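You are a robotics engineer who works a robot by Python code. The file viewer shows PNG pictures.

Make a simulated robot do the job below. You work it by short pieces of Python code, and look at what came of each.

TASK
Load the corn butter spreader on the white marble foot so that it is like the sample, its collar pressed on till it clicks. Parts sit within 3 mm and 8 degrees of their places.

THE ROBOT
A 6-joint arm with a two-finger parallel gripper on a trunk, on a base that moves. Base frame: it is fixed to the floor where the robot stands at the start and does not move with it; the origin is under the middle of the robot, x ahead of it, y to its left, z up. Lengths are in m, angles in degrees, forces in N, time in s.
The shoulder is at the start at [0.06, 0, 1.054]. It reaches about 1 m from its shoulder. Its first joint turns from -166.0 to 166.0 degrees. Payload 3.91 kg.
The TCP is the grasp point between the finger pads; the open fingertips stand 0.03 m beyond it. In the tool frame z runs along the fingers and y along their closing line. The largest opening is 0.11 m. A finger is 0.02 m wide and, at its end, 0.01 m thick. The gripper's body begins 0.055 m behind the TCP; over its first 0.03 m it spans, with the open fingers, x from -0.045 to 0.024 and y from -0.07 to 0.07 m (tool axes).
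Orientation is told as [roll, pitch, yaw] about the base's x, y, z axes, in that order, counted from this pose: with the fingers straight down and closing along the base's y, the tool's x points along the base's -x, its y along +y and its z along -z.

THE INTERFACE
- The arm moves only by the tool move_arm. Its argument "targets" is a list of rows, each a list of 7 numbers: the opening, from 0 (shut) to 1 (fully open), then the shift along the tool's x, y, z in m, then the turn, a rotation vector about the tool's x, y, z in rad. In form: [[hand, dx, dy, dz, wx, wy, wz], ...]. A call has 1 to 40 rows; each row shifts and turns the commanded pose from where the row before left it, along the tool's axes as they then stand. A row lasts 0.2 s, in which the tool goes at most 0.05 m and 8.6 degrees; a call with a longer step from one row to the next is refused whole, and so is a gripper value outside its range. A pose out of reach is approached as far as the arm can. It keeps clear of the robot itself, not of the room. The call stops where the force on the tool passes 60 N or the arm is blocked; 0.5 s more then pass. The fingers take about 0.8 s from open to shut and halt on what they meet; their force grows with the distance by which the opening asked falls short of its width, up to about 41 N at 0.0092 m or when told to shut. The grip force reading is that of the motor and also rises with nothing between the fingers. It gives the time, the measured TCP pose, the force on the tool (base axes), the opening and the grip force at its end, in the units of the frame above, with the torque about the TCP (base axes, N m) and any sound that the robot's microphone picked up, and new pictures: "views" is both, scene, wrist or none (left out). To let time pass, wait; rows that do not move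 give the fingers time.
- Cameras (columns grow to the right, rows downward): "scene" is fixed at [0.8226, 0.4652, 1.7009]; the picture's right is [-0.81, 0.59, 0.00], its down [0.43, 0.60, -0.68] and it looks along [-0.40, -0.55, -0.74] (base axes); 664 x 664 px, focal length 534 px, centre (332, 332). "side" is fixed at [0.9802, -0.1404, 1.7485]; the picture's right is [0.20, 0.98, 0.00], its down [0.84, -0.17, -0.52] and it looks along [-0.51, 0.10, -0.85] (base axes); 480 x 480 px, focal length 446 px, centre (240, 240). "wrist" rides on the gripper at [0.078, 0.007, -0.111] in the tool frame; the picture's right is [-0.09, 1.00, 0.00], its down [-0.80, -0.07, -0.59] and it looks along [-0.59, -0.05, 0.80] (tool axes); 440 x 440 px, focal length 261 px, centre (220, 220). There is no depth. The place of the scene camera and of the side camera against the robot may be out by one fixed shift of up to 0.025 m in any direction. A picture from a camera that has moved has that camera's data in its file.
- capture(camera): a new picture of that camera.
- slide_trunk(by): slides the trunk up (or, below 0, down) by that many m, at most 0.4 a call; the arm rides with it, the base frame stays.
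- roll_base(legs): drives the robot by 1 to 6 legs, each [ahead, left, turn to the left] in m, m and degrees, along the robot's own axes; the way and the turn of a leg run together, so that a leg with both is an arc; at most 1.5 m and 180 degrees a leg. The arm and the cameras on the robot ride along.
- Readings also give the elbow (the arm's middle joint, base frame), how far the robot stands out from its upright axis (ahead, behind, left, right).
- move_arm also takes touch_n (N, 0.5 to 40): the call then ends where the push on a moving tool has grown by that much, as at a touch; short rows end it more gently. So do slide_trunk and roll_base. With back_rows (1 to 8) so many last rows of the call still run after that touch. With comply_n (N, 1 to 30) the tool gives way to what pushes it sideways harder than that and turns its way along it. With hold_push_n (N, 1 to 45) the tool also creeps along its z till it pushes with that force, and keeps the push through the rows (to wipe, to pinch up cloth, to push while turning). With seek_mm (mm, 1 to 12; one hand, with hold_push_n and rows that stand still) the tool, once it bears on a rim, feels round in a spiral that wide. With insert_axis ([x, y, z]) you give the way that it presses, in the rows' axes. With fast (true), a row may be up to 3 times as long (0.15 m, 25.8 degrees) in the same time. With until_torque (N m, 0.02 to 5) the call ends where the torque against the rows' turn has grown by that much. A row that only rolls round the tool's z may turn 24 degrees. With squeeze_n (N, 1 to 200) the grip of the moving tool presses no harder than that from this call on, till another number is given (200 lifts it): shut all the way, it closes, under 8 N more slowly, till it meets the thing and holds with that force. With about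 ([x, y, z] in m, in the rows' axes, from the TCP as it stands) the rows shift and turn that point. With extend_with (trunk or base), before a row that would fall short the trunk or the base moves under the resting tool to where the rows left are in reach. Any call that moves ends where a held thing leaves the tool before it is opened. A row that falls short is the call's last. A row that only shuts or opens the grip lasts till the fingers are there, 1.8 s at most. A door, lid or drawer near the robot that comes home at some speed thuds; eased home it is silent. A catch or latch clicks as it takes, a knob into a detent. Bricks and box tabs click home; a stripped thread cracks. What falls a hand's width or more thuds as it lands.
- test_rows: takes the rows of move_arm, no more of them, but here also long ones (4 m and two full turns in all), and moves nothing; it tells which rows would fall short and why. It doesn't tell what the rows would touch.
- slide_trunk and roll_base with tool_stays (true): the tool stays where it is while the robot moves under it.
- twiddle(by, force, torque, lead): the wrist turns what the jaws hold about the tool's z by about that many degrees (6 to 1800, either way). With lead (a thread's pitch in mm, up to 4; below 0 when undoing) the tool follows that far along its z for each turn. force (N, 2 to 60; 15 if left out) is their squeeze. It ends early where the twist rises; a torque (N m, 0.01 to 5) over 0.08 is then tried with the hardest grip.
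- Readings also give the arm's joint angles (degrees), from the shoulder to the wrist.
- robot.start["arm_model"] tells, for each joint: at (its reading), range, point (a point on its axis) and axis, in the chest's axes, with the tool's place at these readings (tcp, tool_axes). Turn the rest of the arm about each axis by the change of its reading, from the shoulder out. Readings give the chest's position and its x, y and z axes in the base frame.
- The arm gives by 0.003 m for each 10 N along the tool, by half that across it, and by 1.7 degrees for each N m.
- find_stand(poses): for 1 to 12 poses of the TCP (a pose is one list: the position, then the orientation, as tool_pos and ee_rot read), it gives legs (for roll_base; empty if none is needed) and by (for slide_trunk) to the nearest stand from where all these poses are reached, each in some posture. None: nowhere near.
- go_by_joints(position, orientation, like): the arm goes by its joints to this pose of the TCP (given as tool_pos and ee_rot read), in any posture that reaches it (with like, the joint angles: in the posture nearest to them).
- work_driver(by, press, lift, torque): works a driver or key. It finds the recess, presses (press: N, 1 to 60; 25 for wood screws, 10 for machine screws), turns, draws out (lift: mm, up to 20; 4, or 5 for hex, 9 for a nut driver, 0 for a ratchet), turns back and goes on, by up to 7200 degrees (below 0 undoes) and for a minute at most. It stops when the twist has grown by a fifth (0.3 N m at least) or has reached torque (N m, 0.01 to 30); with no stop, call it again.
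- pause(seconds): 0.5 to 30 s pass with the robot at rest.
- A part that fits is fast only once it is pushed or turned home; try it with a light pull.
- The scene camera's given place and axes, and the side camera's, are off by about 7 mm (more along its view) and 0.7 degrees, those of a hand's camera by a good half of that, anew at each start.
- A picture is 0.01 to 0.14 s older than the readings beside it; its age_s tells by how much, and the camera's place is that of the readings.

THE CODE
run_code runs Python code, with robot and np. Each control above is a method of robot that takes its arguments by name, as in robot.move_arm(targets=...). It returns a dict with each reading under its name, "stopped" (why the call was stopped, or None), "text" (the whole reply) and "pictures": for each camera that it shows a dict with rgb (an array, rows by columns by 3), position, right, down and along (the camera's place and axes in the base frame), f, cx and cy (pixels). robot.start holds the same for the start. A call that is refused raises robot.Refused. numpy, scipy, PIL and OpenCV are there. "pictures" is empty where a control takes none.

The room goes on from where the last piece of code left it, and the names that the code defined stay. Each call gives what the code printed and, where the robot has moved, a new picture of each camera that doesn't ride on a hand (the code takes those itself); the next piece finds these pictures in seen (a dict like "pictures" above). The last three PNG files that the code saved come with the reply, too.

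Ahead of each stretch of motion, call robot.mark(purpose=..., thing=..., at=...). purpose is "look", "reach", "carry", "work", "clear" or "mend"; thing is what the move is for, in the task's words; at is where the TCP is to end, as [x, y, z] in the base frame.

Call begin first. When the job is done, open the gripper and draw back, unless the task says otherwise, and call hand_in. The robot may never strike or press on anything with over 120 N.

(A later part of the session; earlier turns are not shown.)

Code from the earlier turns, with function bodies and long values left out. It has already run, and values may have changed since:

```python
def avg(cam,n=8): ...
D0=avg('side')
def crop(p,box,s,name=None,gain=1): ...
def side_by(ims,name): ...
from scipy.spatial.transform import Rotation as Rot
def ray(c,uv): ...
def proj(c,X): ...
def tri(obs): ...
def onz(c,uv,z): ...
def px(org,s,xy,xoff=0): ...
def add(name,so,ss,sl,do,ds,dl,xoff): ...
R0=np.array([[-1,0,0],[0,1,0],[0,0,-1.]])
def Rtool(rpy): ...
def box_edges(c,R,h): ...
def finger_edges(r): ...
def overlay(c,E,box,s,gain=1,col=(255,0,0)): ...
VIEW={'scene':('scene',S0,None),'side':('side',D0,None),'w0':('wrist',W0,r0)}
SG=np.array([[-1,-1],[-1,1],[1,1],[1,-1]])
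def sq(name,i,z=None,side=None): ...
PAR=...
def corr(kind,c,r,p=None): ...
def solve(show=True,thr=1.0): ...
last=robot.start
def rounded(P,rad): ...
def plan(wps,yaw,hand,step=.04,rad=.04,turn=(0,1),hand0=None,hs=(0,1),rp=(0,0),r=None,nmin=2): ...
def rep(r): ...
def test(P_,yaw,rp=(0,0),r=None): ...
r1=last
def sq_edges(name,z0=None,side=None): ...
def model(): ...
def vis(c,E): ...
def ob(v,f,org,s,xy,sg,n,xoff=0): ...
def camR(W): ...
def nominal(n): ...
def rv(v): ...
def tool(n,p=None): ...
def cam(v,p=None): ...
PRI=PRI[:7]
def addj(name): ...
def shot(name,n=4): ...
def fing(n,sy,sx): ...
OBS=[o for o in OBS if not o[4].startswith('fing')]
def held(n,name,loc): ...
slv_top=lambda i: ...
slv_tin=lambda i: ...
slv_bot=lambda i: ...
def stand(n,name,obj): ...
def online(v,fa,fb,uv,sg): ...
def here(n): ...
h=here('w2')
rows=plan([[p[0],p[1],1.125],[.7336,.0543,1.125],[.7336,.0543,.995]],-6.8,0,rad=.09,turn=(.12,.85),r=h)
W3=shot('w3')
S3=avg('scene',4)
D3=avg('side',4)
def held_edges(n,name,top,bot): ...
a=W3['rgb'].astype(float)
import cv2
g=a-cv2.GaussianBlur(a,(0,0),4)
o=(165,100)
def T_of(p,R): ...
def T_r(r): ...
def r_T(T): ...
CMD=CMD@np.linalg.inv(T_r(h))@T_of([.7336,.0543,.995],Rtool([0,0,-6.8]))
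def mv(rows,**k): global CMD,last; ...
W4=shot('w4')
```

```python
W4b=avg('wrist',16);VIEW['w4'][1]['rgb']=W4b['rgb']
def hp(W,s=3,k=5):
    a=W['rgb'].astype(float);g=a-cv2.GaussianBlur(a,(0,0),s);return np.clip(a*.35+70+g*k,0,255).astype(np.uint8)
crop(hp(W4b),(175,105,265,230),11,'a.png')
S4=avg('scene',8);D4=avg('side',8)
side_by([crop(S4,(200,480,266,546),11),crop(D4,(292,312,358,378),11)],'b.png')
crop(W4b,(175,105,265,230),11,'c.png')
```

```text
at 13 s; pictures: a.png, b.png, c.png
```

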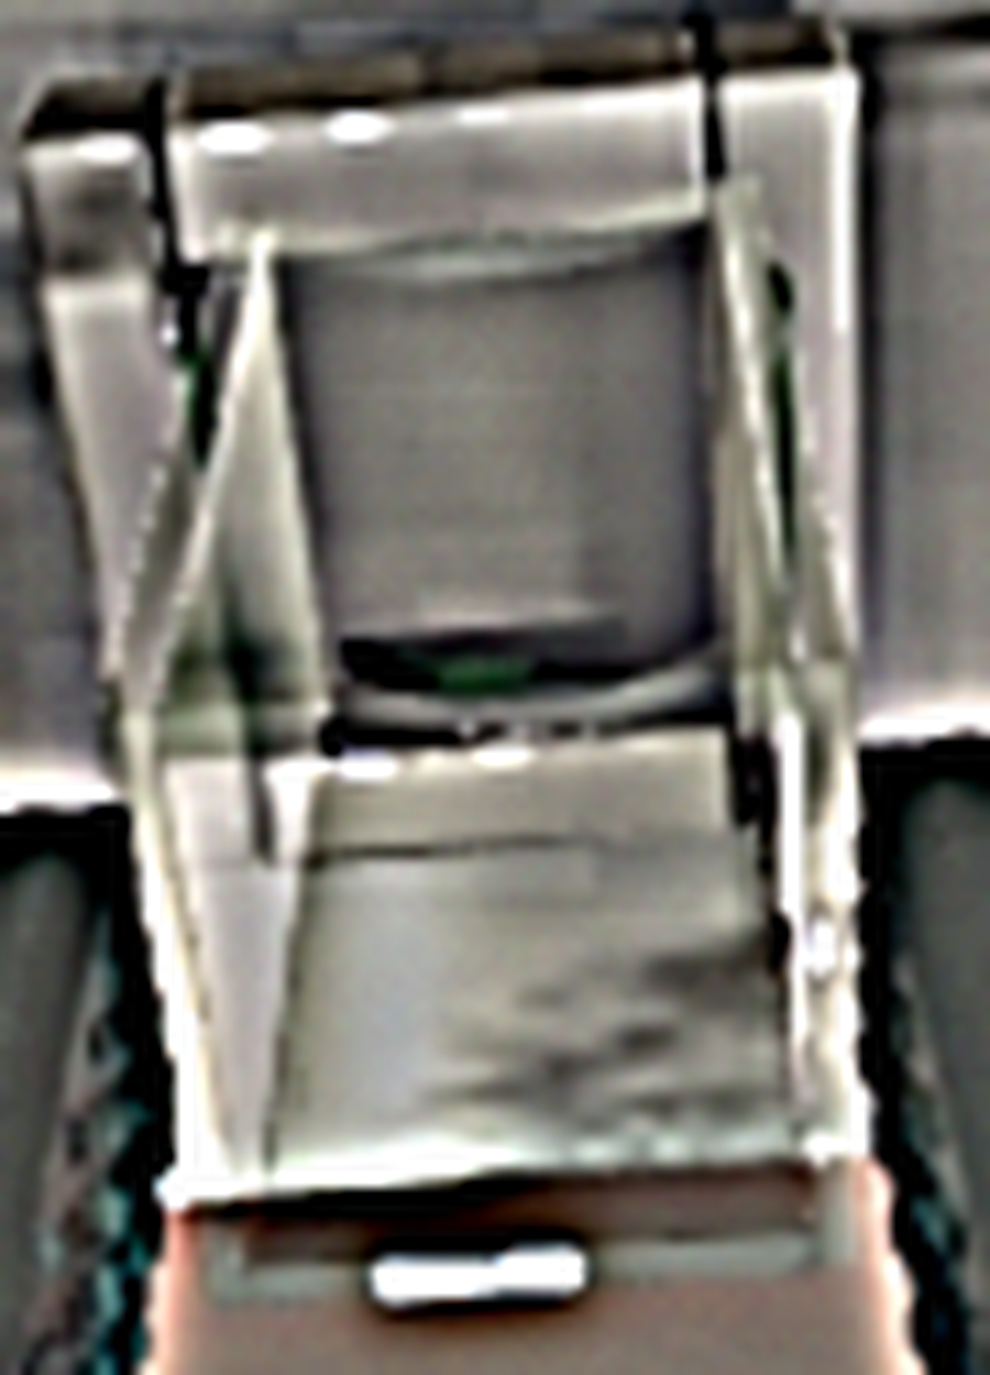

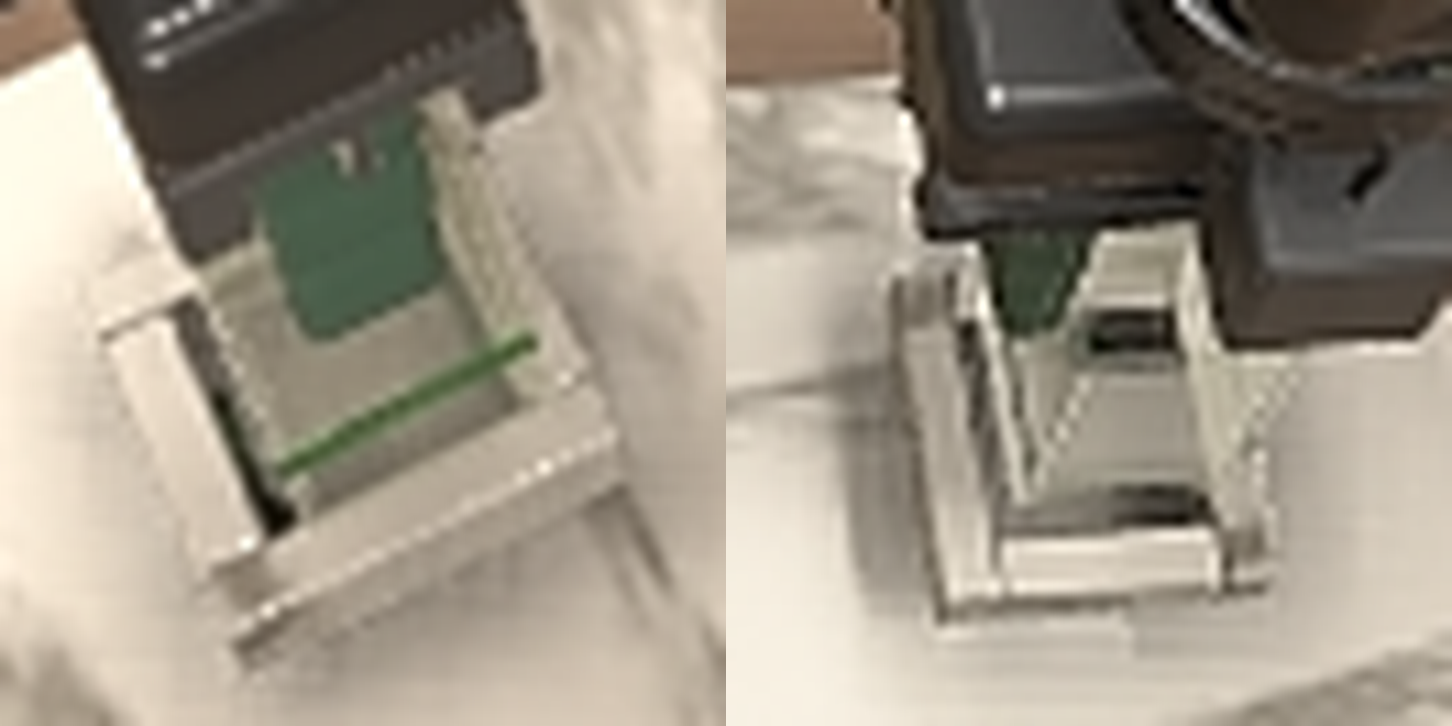

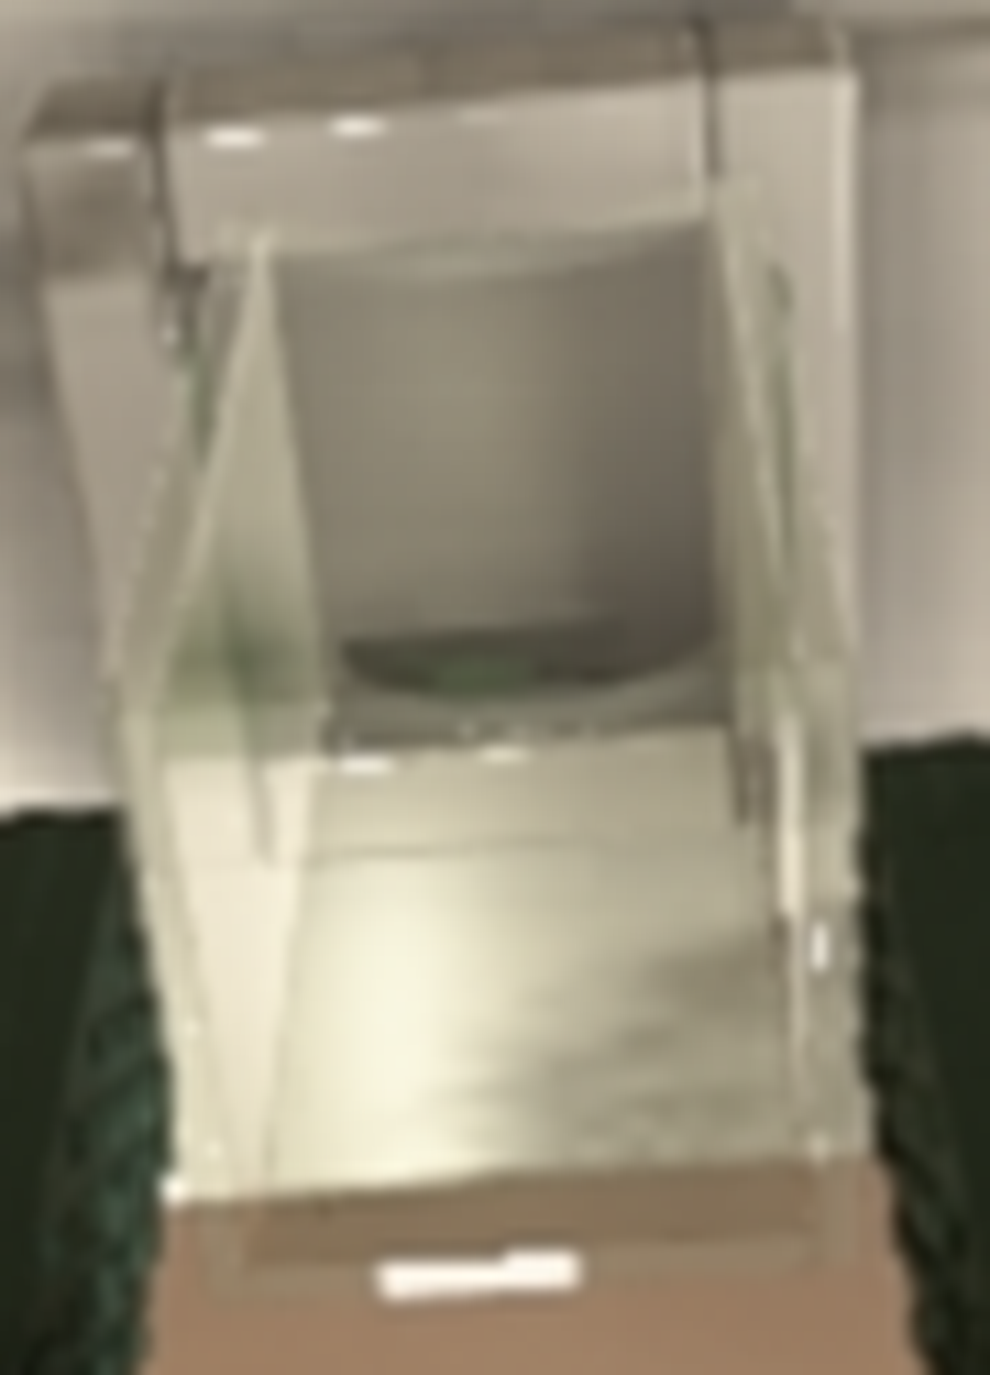

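```python
PAR['h_slv4']=np.array([0,0,-.025,0,0,0.]);o=(175,105)
slv_bin=lambda i:(lambda p:np.r_[SG[i]*p['slv_in'][0]/2,p['tablez'][0]-p['sleeve'][2]])
for i,xy in enumerate([(100,718),(858,657),(853,1262),(210,1304)]): ob('w4',held('w4','h_slv4',slv_top(i)),o,11,xy,.5,f'h{i}')
for i,xy in enumerate([(163,762),(800,712),(810,1232),(246,1264)]): ob('w4',held('w4','h_slv4',slv_tin(i)),o,11,xy,.6,f'hi{i}')
for i,xy in enumerate([(225,222),(757,175)]): ob('w4',held('w4','h_slv4',slv_bot(i)),o,11,xy,.6,f'hb{i}')
for i,xy in [(3,(335,665)),(2,(720,630))]: ob('w4',held('w4','h_slv4',slv_bin(i)),o,11,xy,1,f'hbi{i}')
for i,xy in enumerate([(20,145),(863,68)]): ob('w4',sq('sockin',i,side='sock_out'),o,11,xy,.4,f'so{i}')
for i,xy in enumerate([(168,268),(717,220),(738,725),(250,762)]): ob('w4',sq('sockin',i),o,11,xy,.5,f'si{i}')
PRI.append(lambda p:p['h_slv4'][[1,5]]/np.array([.0003,.005]))
ob('w3',sq('marble',0),(100,42),12,(125,155),.8,'m0');ob('w3',sq('marble',1),(295,22),12,(546,158),.8,'m1',360);ob('w3',sq('marble',2),(280,190),12,(880,188),.6,'m2',720)
ob('w3',sq('sfoot',2),(75,120),12,(197,250),.6,'sf2');ob('w3',sq('sfoot',2,'tablez'),(75,120),12,(276,168),.6,'sfb2')
ob('w3',sq('collar',2),(0,225),12,(582,328),.6,'c2',360);ob('w3',sq('collar',2,'tablez'),(0,225),12,(652,228),.8,'cb2',360)
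solve(show=('h_slv3','h_slv4','sockin','marble','sock_out','j_w3','j_w4','wrist','tablez','sleeve','collar'))
for n in '34':
    b=held('w'+n,'h_slv'+n,lambda p:np.array([0,0,p['tablez'][0]-p['sleeve'][2]]))(PAR);t=held('w'+n,'h_slv'+n,lambda p:np.zeros(3))(PAR)
    print('bottom',b-PAR['sockin'][:3],'top',t-PAR['sockin'][:3],here('w'+n))
```

```text
cost 65.13752276669868 395
wrist [ 0.0004 -0.0019  0.003  -0.3165  0.0086 -0.0273] +- [0.0005 0.0003 0.0009 0.1105 0.1511 0.0958]
sleeve [ 0.5408 -0.2499  0.937  38.298   0.0381] +- [0.0006 0.0005 0.001  0.2609 0.0002]
collar [ 0.8082 -0.2462  0.8734 21.107   0.0466] +- [0.0008 0.0007 0.0013 0.4185 0.0003]
sockin [ 0.7353  0.0537  0.8952 -6.8589  0.0395] +- [0.0006 0.0005 0.0011 0.1482 0.0002]
marble [ 0.7354  0.0537  0.8782 -6.8845  0.1484] +- [0.0006 0.0005 0.0012 0.1272 0.0004]
tablez [0.8601] +- [0.0011]
j_w3 [-0.0001  0.      0.0004  0.0015  0.0462  0.0138] +- [0.0005 0.0005 0.0006 0.1224 0.1382 0.111 ]
h_slv3 [ 0.0019  0.     -0.0294  0.396   1.4943  0.025 ] +- [0.0006 0.0002 0.0013 0.4345 0.4522 0.2438]
sock_out [0.059] +- [0.0003]
j_w4 [-0.0006  0.0002 -0.0007  0.0186  0.0466  0.0086] +- [0.0005 0.0005 0.0007 0.1435 0.1474 0.1367]
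h_slv4 [ 0.0011 -0.0001 -0.0236  0.8632  1.3905 -0.0784] +- [0.0005 0.0001 0.0011 0.2631 0.2901 0.2098]
  res w0 butterb2 [0.742  0.7996]
  res w4 hbi3 [-1.121   0.1961]
  res w4 hbi2 [1.203 0.583]
  res w3 sf2 [-1.1172 -0.3889]
  res w3 cb2 [0.6082 0.9674]
bottom [-0.004   0.0033 -0.0012] top [-0.0026  0.0024  0.0757] {'tool_pos': array([0.7305, 0.0563, 1.0003]), 'ee_rot': array([ 0.1232, -0.3948, -6.7054])}
bottom [-0.0037  0.0038  0.0006] top [-0.0024  0.0023  0.0775] {'tool_pos': array([0.7316, 0.0563, 0.9963]), 'ee_rot': array([ 0.086 , -0.3426, -6.7148])}
at 13 s; pictures: none, as the robot has not moved
```

```python
def rel(ds,hand,dyaw=0):
    R=Rtool(last['ee_rot']);return [[float(hand),*map(float,R.T@np.array(d,float)),0.,0.,float(-np.radians(dyaw)/len(ds))] for d in ds]
robot.mark(purpose='mend',thing='clear sleeve, over the socket of the white marble foot',at=[.7355,.0527,.998])
mv(rel([(0,0,0)]*3+[(.0005,-.0005,.0015),(.0018,-.0018,.0005),(.0013,-.0013,0)],0),squeeze_n=20)
W5=shot('w5',12)
c=cam('w5')
side_by([crop(hp(W5),(175,105,265,230),8),overlay(c,vis(c,model()+held_edges('w5','h_slv4',slv_top,slv_bot)),(175,105,265,230),8)],'a.png')
```

```text
{'stopped': None, 'clock': 15.4, 'tool_pos': [0.736, 0.053, 0.9995], 'ee_rot': [0.1, -0.3, -6.7], 'ft_force': [0.0, 1.0, 0.6], 'moment': [0.01, -0.01, 0.04], 'gripper_width': 0.0373, 'finger_force': 18.0}
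  > joints allow a turn about the tool's z of: [150.0, -190.0]
  cmd {'tool_pos': array([0.736 , 0.0527, 0.9995]), 'ee_rot': array([ 0.1, -0.4, -6.7])}
at 15 s; pictures: scene, side, a.png
```

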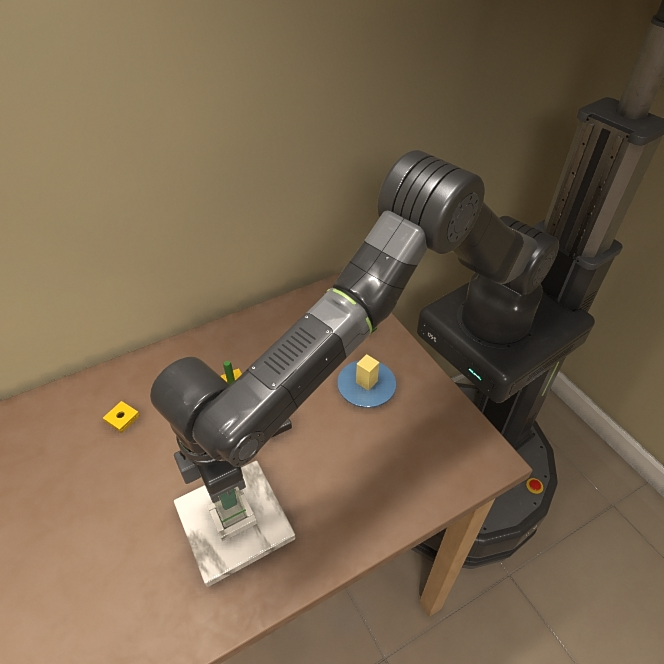

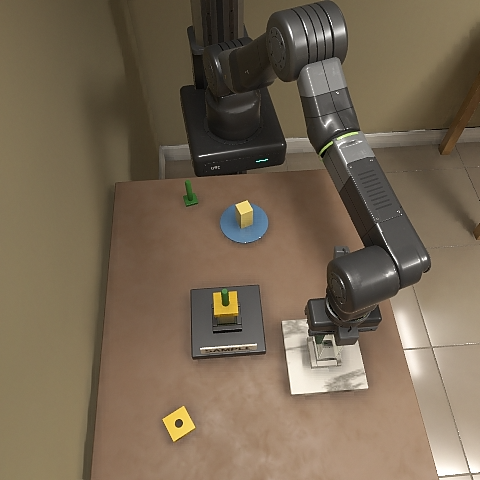

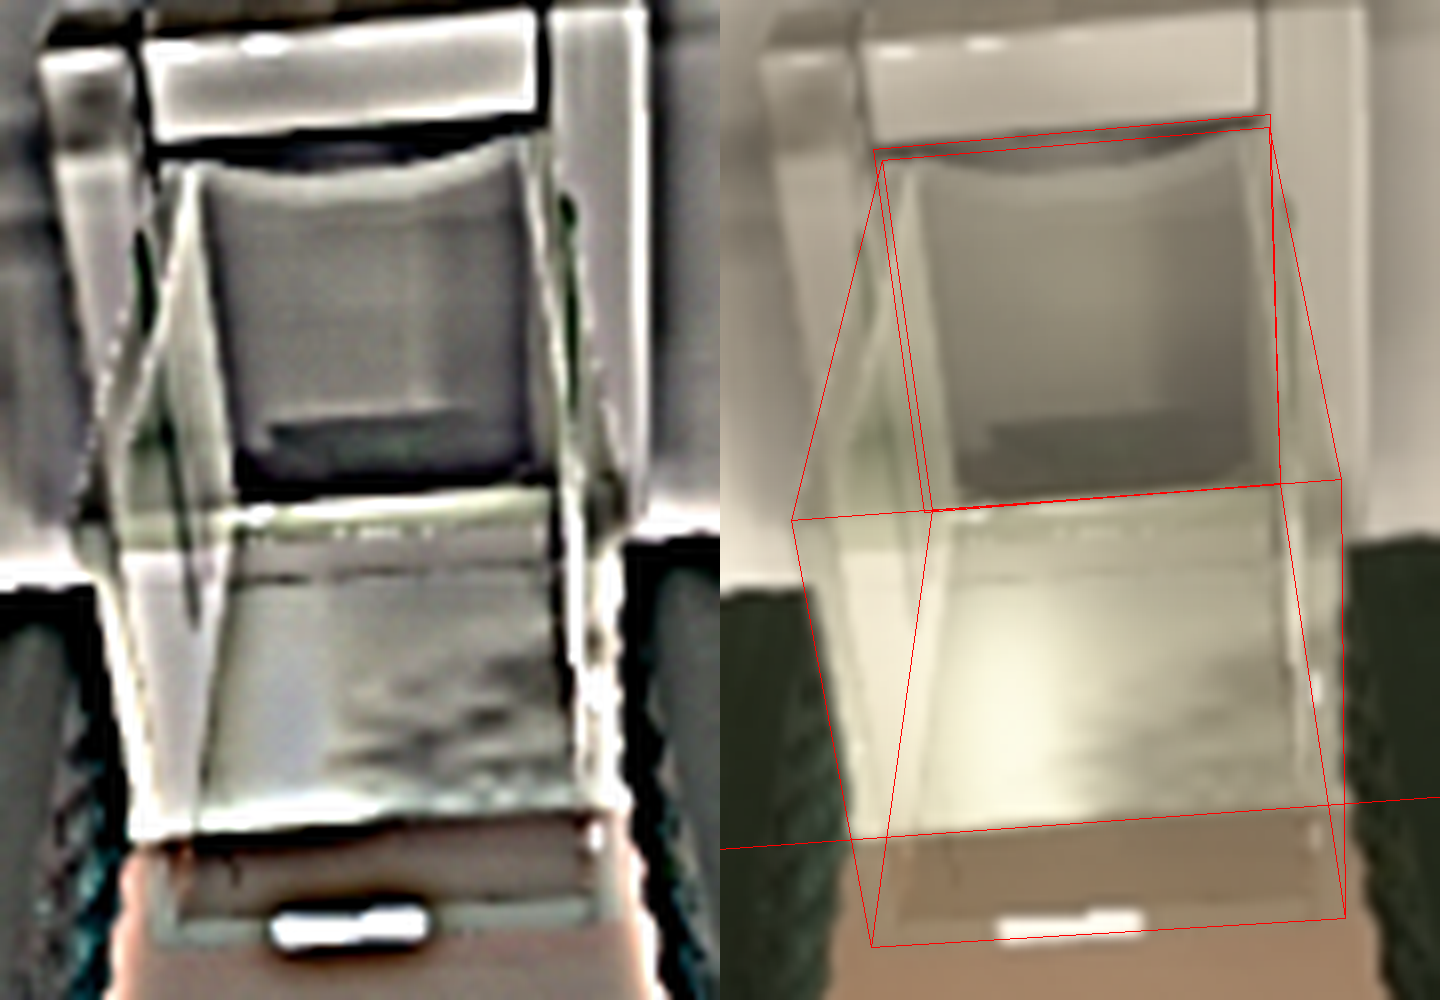

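```python
robot.mark(purpose='carry',thing='clear sleeve, into the socket of the white marble foot',at=[.7358,.053,.983])
mv(rel([(-.0001,0,-.003)]*3+[(0,0,-.002)]*7,0),touch_n=5)
W6=shot('w6',8);S6=avg('scene',4);D6=avg('side',4)
c=cam('w6')
side_by([crop(hp(W6),(165,105,275,230),7),overlay(c,vis(c,model()+held_edges('w6','h_slv4',slv_top,slv_bot)),(165,105,275,230),7)],'a.png')
side_by([crop(S6,(200,480,266,546),11),crop(D6,(292,312,358,378),11)],'b.png')
print(held('w6','h_slv4',lambda p:np.zeros(3))(PAR))
```

```text
{'stopped': "stopped in row 10: the force on the tool changed by as much as was asked; the commanded pose now lies on the row's line, as far along as the tool got", 'clock': 18.1, 'tool_pos': [0.735, 0.0508, 0.9801], 'ee_rot': [-0.1, -0.7, -6.8], 'ft_force': [0.0, 0.6, 0.8], 'moment': [0.03, -0.03, 0.01], 'gripper_width': 0.0373, 'finger_force': 18.2}
  > joints allow a turn about the tool's z of: [150.0, -190.0]
  > stopped in row 10: the force on the tool changed by as much as was asked; the commanded pose now lies on the row's line, as far along as the tool got
  cmd {'tool_pos': array([0.735 , 0.0508, 0.9801]), 'ee_rot': array([-0.1, -0.7, -6.8])}
[0.7369 0.0513 0.956 ]
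at 18 s; pictures: scene, side, a.png, b.png
```

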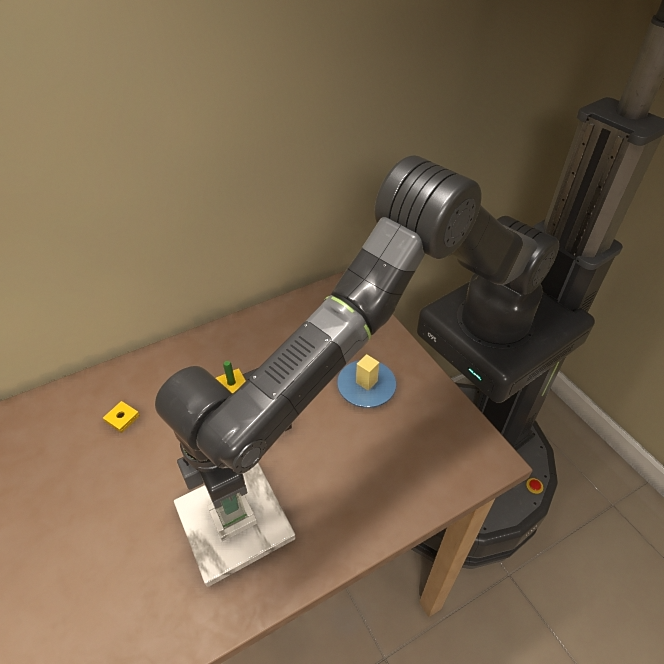

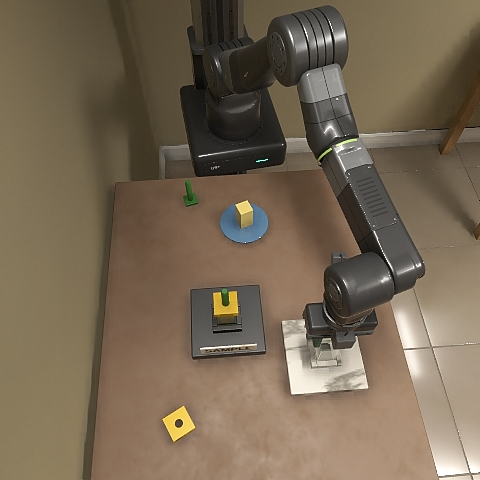

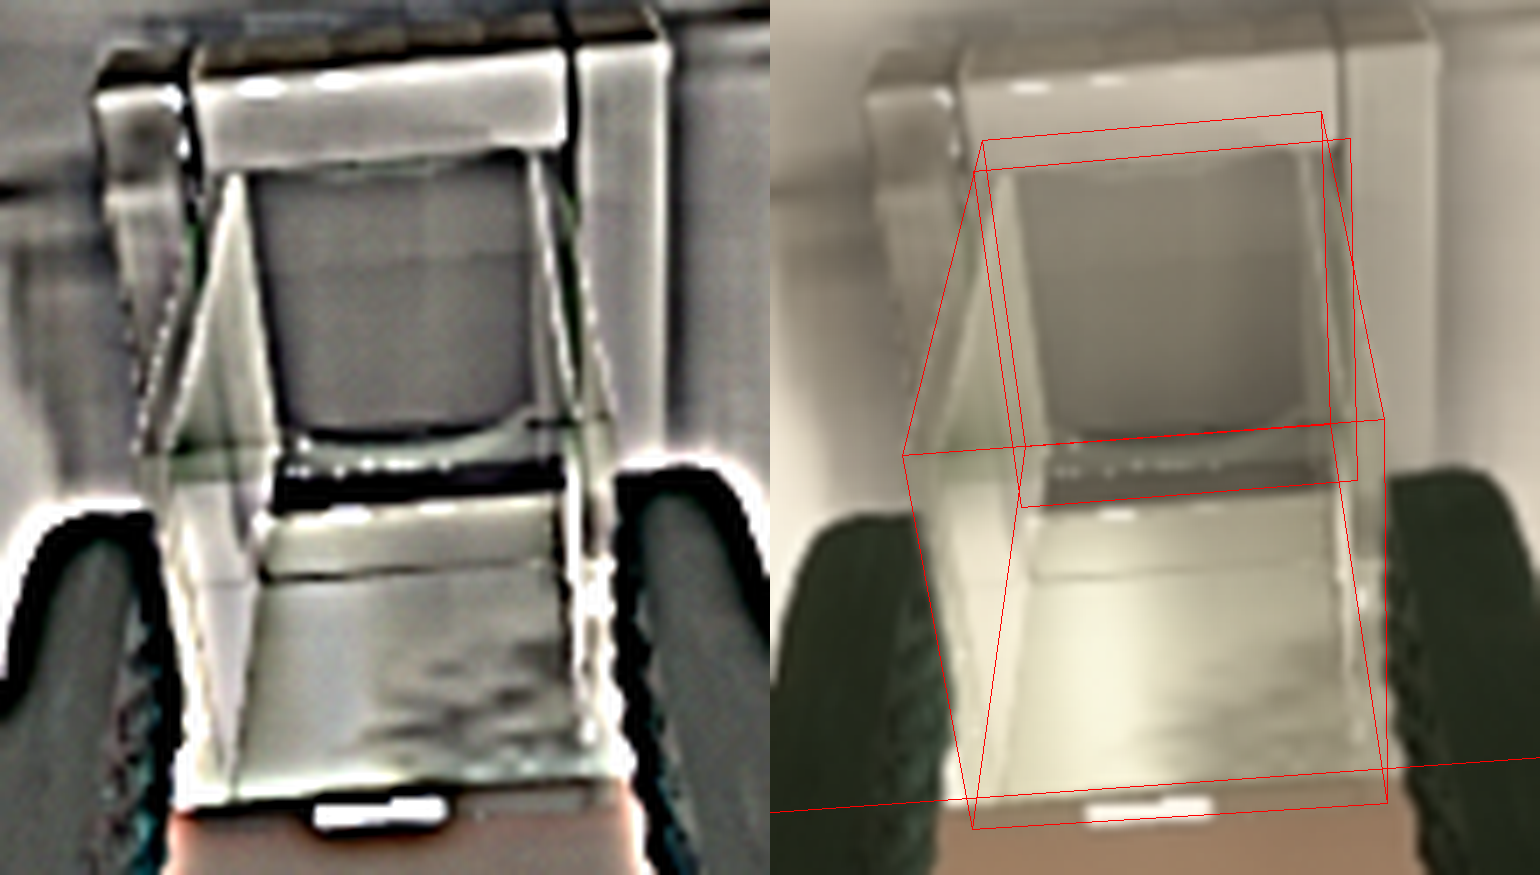

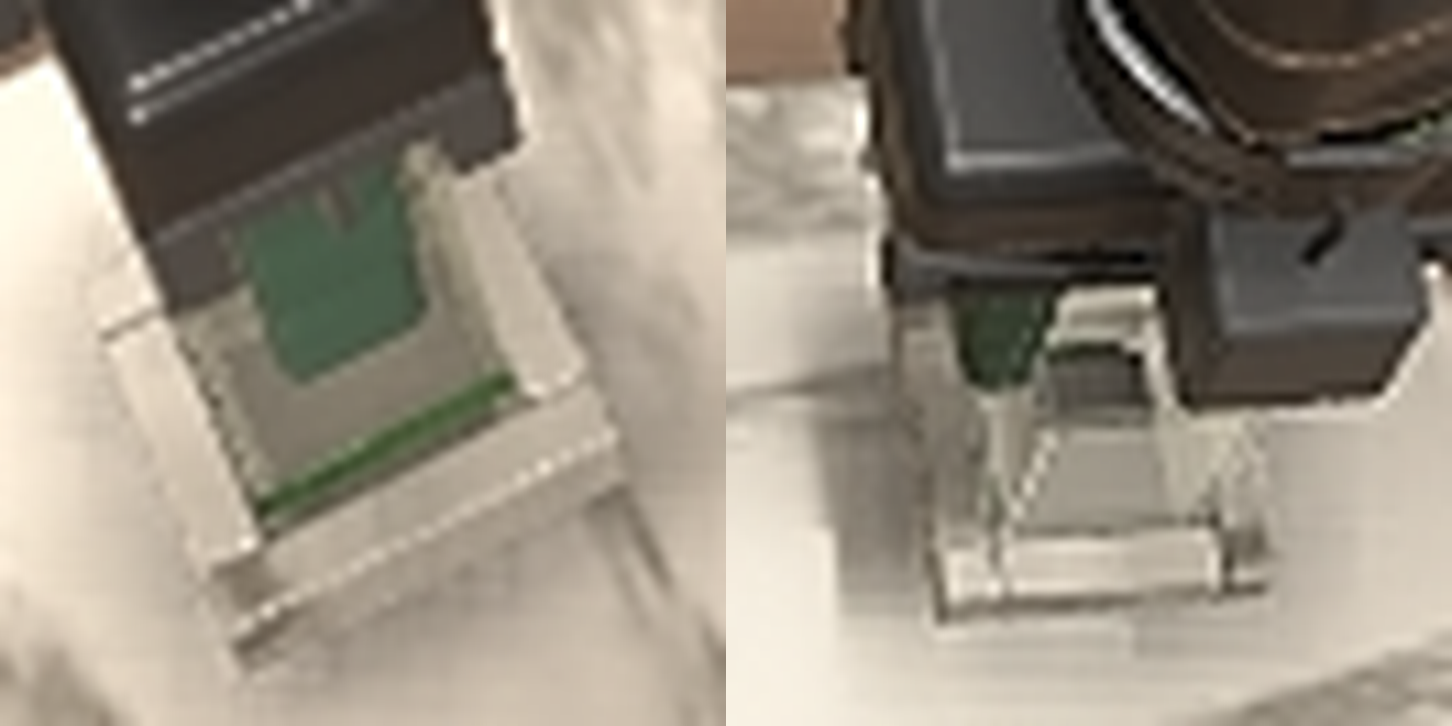

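```python
CMD=T_of([.7353,.0522,.980],Rtool([.05,-.42,-6.7]))
LOG=[]
def mv(rows,**k):
    global last,CMD
    last=robot.move_arm(targets=rows,**k);rep(last);Ts=[CMD]
    for q in rows: Ts.append(Ts[-1]@T_of(q[1:4],rv(q[4:])))
    CMD=Ts[-1]
    if last['stopped']:
        C=[Ts[i]@T_of(np.array(q[1:4])*u,rv(np.array(q[4:])*u)) for i,q in enumerate(rows) for u in np.linspace(0,1,30)]
        CMD=min(C,key=lambda T:np.linalg.norm(T[:3,3]-last['tool_pos']))
    c=r_T(CMD);LOG.append((c,last))
    print('  cmd',c,'read-cmd',last['tool_pos']-c['tool_pos'],last['ee_rot']-c['ee_rot']);return last
def cur(): return r_T(CMD)
def rel(ds,hand,dyaw=0):
    R=CMD[:3,:3].copy();out=[]
    for d in ds:
        w=np.array([0,0,-np.radians(dyaw)/len(ds)]);out.append([float(hand),*map(float,R.T@np.array(d,float)),*map(float,w)]);R=R@rv(w)
    return out
robot.mark(purpose='clear',thing='clear sleeve',at=[.7353,.0522,1.01])
mv([[.52,0,0,0,0,0,0]])
bx,by,bz,byaw,_=PAR['butter'];print(PAR['butter'])
robot.mark(purpose='reach',thing='butter',at=[bx,by,bz+.018])
mv(plan([[.7353,.0522,1.03],[bx,by,1.03],[bx,by,.98]],np.degrees(byaw),.52,rad=.04,turn=(.15,.85),r=cur()))
W7=shot('w7',6);S7=avg('scene',8);D7=avg('side',8)
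c=cam('w7');overlay(c,vis(c,model()),(0,0,440,300),3).save('a.png')
crop(W7,(180,100,270,205),11,'b.png')
side_by([crop(S7,(195,470,270,546),10),crop(D7,(295,308,370,384),10)],'c.png')
```

```text
{'stopped': None, 'clock': 19.1, 'tool_pos': [0.7346, 0.0508, 0.9802], 'ee_rot': [-0.1, -0.6, -6.8], 'ft_force': [-0.4, -0.4, 0.5], 'moment': [-0.02, 0.03, 0.01], 'gripper_width': 0.0573, 'finger_force': 0.0}
  > mean force: [0.15, -0.08, 0.23]
  > joints allow a turn about the tool's z of: [150.0, -190.0]
  cmd {'tool_pos': array([0.7353, 0.0522, 0.98  ]), 'ee_rot': array([ 0.05, -0.42, -6.7 ])} read-cmd [-0.0007 -0.0014  0.0002] [-0.15 -0.18 -0.1 ]
[ 0.3888 -0.0362  0.9278  0.2349  0.0311]
{'stopped': None, 'clock': 22.6, 'tool_pos': [0.389, -0.0373, 0.9811], 'ee_rot': [-0.2, -0.2, 13.7], 'ft_force': [-0.7, 0.1, 0.4], 'moment': [0.03, -0.01, -0.02], 'gripper_width': 0.0573, 'finger_force': 0.1}
  > joints allow a turn about the tool's z of: [180.0, -160.0]
  cmd {'tool_pos': array([ 0.3888, -0.0362,  0.98  ]), 'ee_rot': array([ 0.    ,  0.    , 13.4582])} read-cmd [ 0.0002 -0.0011  0.0011] [-0.2    -0.2     0.2418]
at 23 s; pictures: scene, side, a.png, b.png, c.png
```

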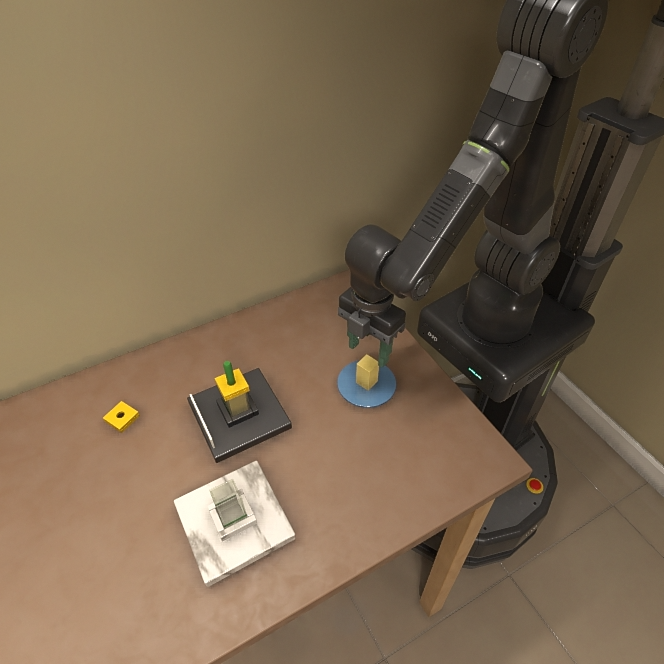

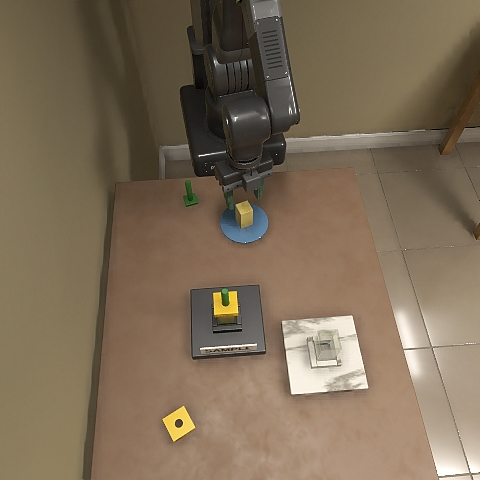

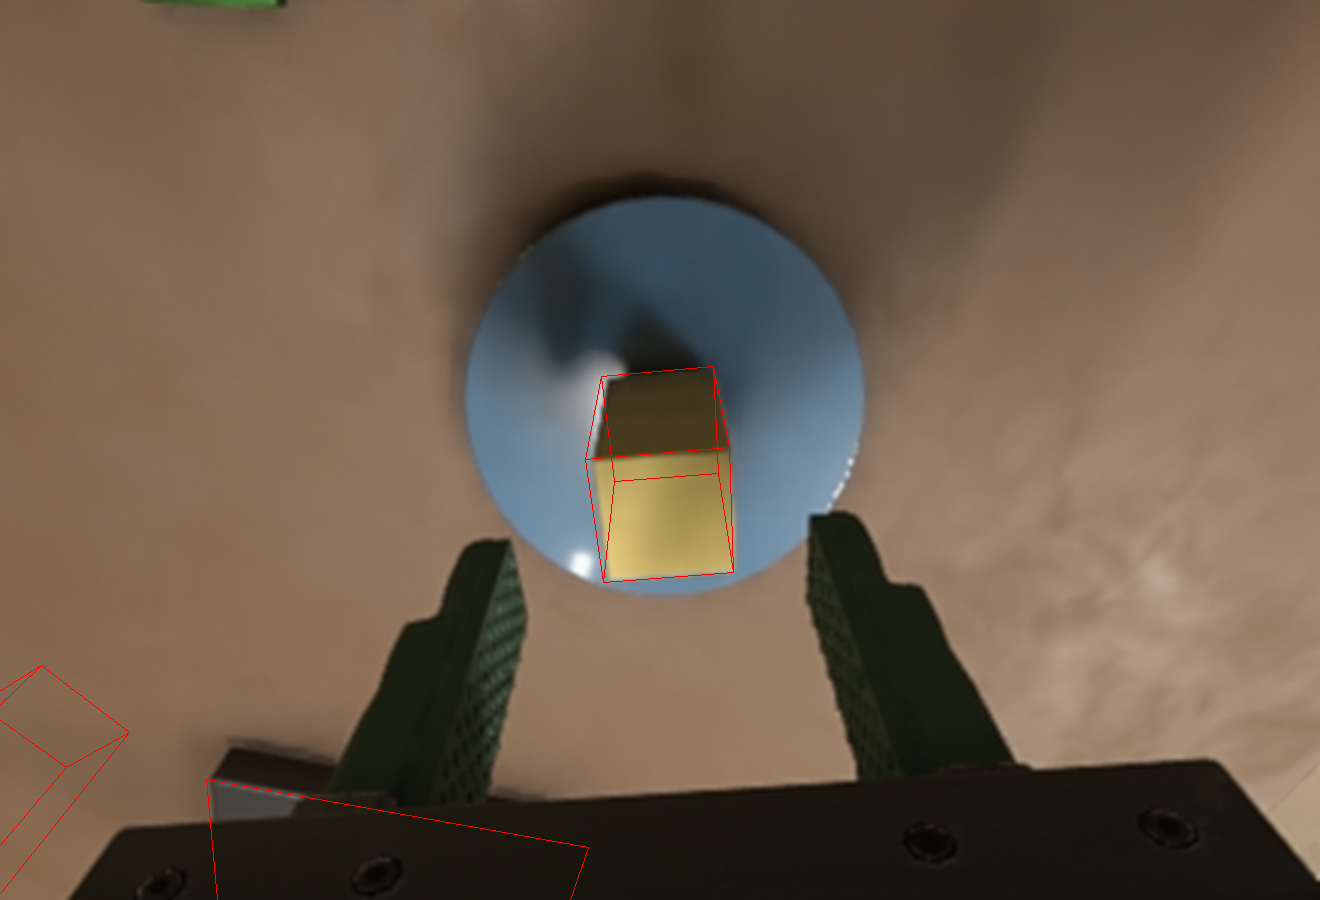

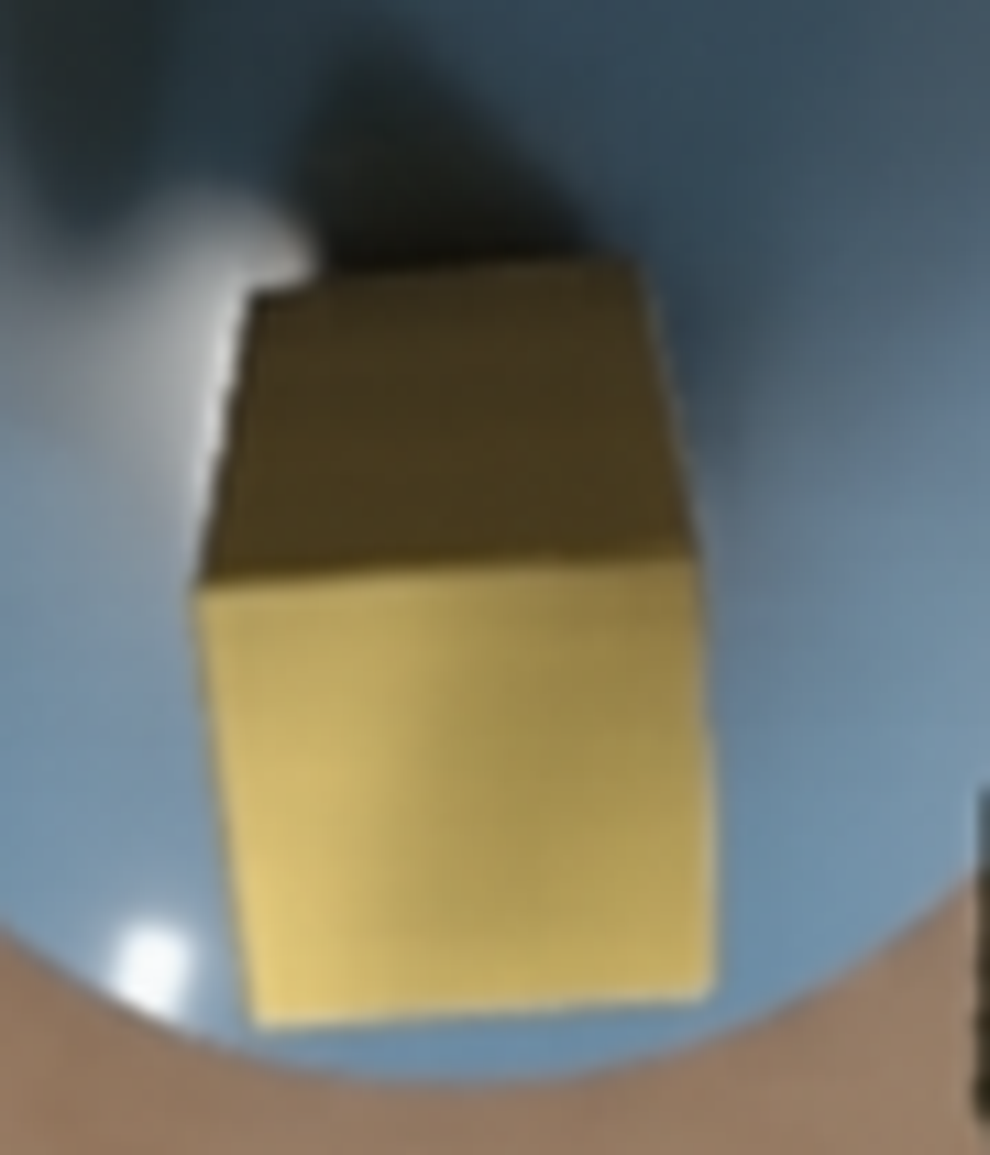

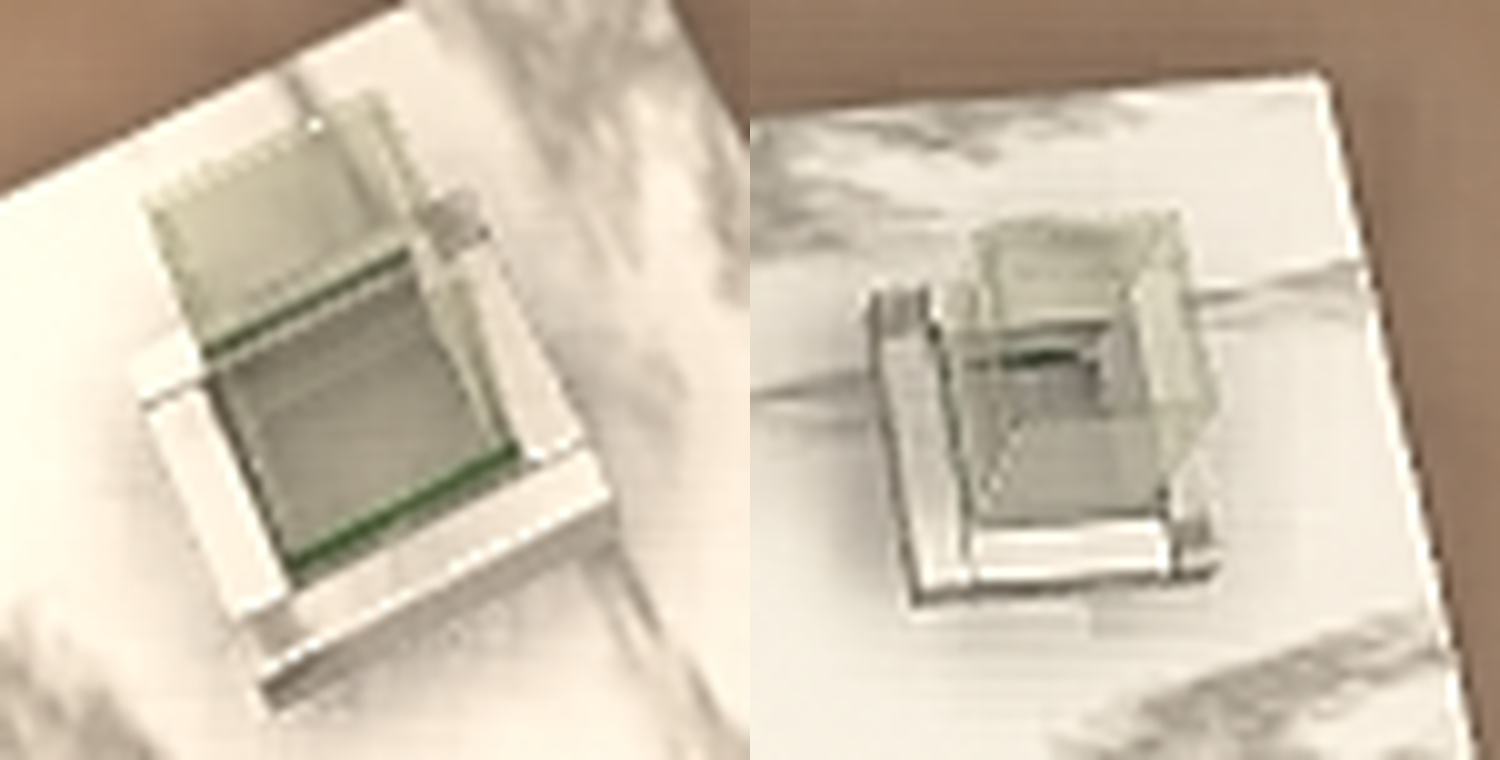

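```python
PAR['but_fix']=np.array([.031])
N=[]
for v,f,uv,s,n in OBS:
    if n in('butter0','butter1','butter2','butter3'): f=sq('butter',int(n[-1]),side='but_fix')
    N.append((v,f,uv,s,n))
OBS=N;o=(180,100)
for i,xy in enumerate([(190,587),(704,553),(718,997),(251,1033)]): ob('w7',sq('butter',i),o,11,xy,.35,f'b{i}')
for i,xy in enumerate([(246,286),(638,257)]): ob('w7',sq('butter',i,'butterz'),o,11,xy,.4,f'bb{i}')
ob('w7',sq('sfoot',0),(0,0),3,(209,778),.8,'sf0')
PAR['slv2']=np.array([.7353,.0537,.956,np.radians(-6.8),.038])
PRI.append(lambda p:np.r_[(p['slv2'][4]-p['sleeve'][4])/.0001,(p['slv2'][:2]-p['sockin'][:2])/.0007,(p['slv2'][3]-p['sockin'][3])/.008,(p['slv2'][2]-p['marble'][2]-p['sleeve'][2]+p['tablez'][0])/.001])
for i,xy in [(0,(380,85)),(3,(138,199))]: ob('scene',sq('slv2',i),(195,470),10,xy,.5,f's2{i}')
for i,xy in [(0,(972,220)),(1,(1184,205)),(2,(1222,413))]: ob('side',sq('slv2',i),(295,308),10,xy,.5,f's2{i}',750)
solve(show=('butter','butterz','slv2','sockin','j_w7','wrist','tablez','pushplate','pushz','spushz','scollar'))
print(here('w7'),cur())
```

```text
cost 71.67517750763653 442
wrist [ 0.0004 -0.0019  0.0026 -0.3306  0.0791 -0.0443] +- [0.0005 0.0003 0.0009 0.1037 0.1359 0.0925]
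sockin [ 0.7352  0.0539  0.8952 -6.8676  0.0395] +- [0.0006 0.0005 0.0011 0.1461 0.0002]
butter [ 0.3887 -0.0359  0.9279 13.3004  0.0303] +- [0.0005 0.0005 0.001  0.3115 0.0002]
pushplate [ 0.2951 -0.1517  0.8675  6.8821  0.0302] +- [0.0009 0.0008 0.0015 1.1584 0.0005]
scollar [ 0.6268 -0.1216  0.964  -6.6486  0.0469] +- [0.0006 0.0005 0.0011 0.3861 0.0004]
butterz [0.8689] +- [0.0012]
pushz [0.9345] +- [0.0015]
spushz [1.0166] +- [0.0013]
tablez [0.8596] +- [0.0011]
j_w7 [ 0.0001 -0.0005  0.0001 -0.0276  0.0293  0.0203] +- [0.0005 0.0005 0.0006 0.1306 0.1326 0.1322]
slv2 [ 0.7348  0.0536  0.957  -6.9282  0.0382] +- [0.0007 0.0006 0.0013 0.4311 0.0002]
  res w4 hbi3 [-1.1019  0.1584]
  res w4 hbi2 [1.1638 0.5515]
  res w3 sf2 [-1.0853 -0.403 ]
  res w3 cb2 [0.7013 0.8282]
{'tool_pos': array([ 0.3888, -0.0369,  0.9804]), 'ee_rot': array([-0.1659, -0.1982, 13.6393])} {'tool_pos': array([ 0.3888, -0.0362,  0.98  ]), 'ee_rot': array([ 0.    ,  0.    , 13.4582])}
at 23 s; pictures: none, as the robot has not moved
```

```python
robot.mark(purpose='reach',thing='butter',at=[.3887,-.0359,.944])
mv(plan([[.3886,-.0353,.9435]],13.2,.43,hand0=.52,step=.016,r=cur()))
mv([[0,0,0,0,0,0,0]],squeeze_n=11)
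W8=shot('w8',6)
robot.mark(purpose='carry',thing='butter, into the sleeve',at=[.735,.0537,.989])
mv(plan([[.3886,-.0353,.968]],13.2,0,step=.012,r=cur()))
W9=shot('w9',6)
side_by([crop(W8,(160,115,280,245),6,gain=1.4),crop(W9,(160,115,280,245),6,gain=1.4)],'a.png')
crop(W9,(175,120,270,235),11,'b.png',gain=1.4)
```

```text
{'stopped': None, 'clock': 24.0, 'tool_pos': [0.3879, -0.0359, 0.9442], 'ee_rot': [-0.1, -0.2, 13.2], 'ft_force': [-0.9, 0.2, 0.1], 'moment': [0.0, 0.01, 0.01], 'gripper_width': 0.0472, 'finger_force': 0.0}
  > joints allow a turn about the tool's z of: [180.0, -160.0]
  cmd {'tool_pos': array([ 0.3886, -0.0353,  0.9435]), 'ee_rot': array([ 0. ,  0. , 13.2])} read-cmd [-0.0007 -0.0006  0.0007] [-0.1 -0.2 -0. ]
{'stopped': None, 'clock': 26.0, 'tool_pos': [0.3884, -0.037, 0.9463], 'ee_rot': [-0.1, 0.1, 13.2], 'ft_force': [-0.5, 0.3, 0.9], 'moment': [-0.01, 0.03, 0.0], 'gripper_width': 0.0304, 'finger_force': 11.0}
  > mean force: [-0.34, -0.12, 0.47]
  > joints allow a turn about the tool's z of: [180.0, -160.0]
  cmd {'tool_pos': array([ 0.3886, -0.0353,  0.9435]), 'ee_rot': array([ 0. ,  0. , 13.2])} read-cmd [-0.0002 -0.0017  0.0028] [-0.1  0.1 -0. ]
{'stopped': None, 'clock': 27.3, 'tool_pos': [0.3889, -0.0342, 0.9685], 'ee_rot': [-0.1, 0.0, 13.2], 'ft_force': [-0.2, -0.2, -1.3], 'moment': [-0.02, -0.01, 0.01], 'gripper_width': 0.0304, 'finger_force': 11.0}
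  > joints allow a turn about the tool's z of: [180.0, -160.0]
  cmd {'tool_pos': array([ 0.3886, -0.0353,  0.968 ]), 'ee_rot': array([ 0. ,  0. , 13.2])} read-cmd [0.0003 0.0011 0.0005] [-0.1  0.  -0. ]
at 27 s; pictures: scene, side, a.png, b.png
```

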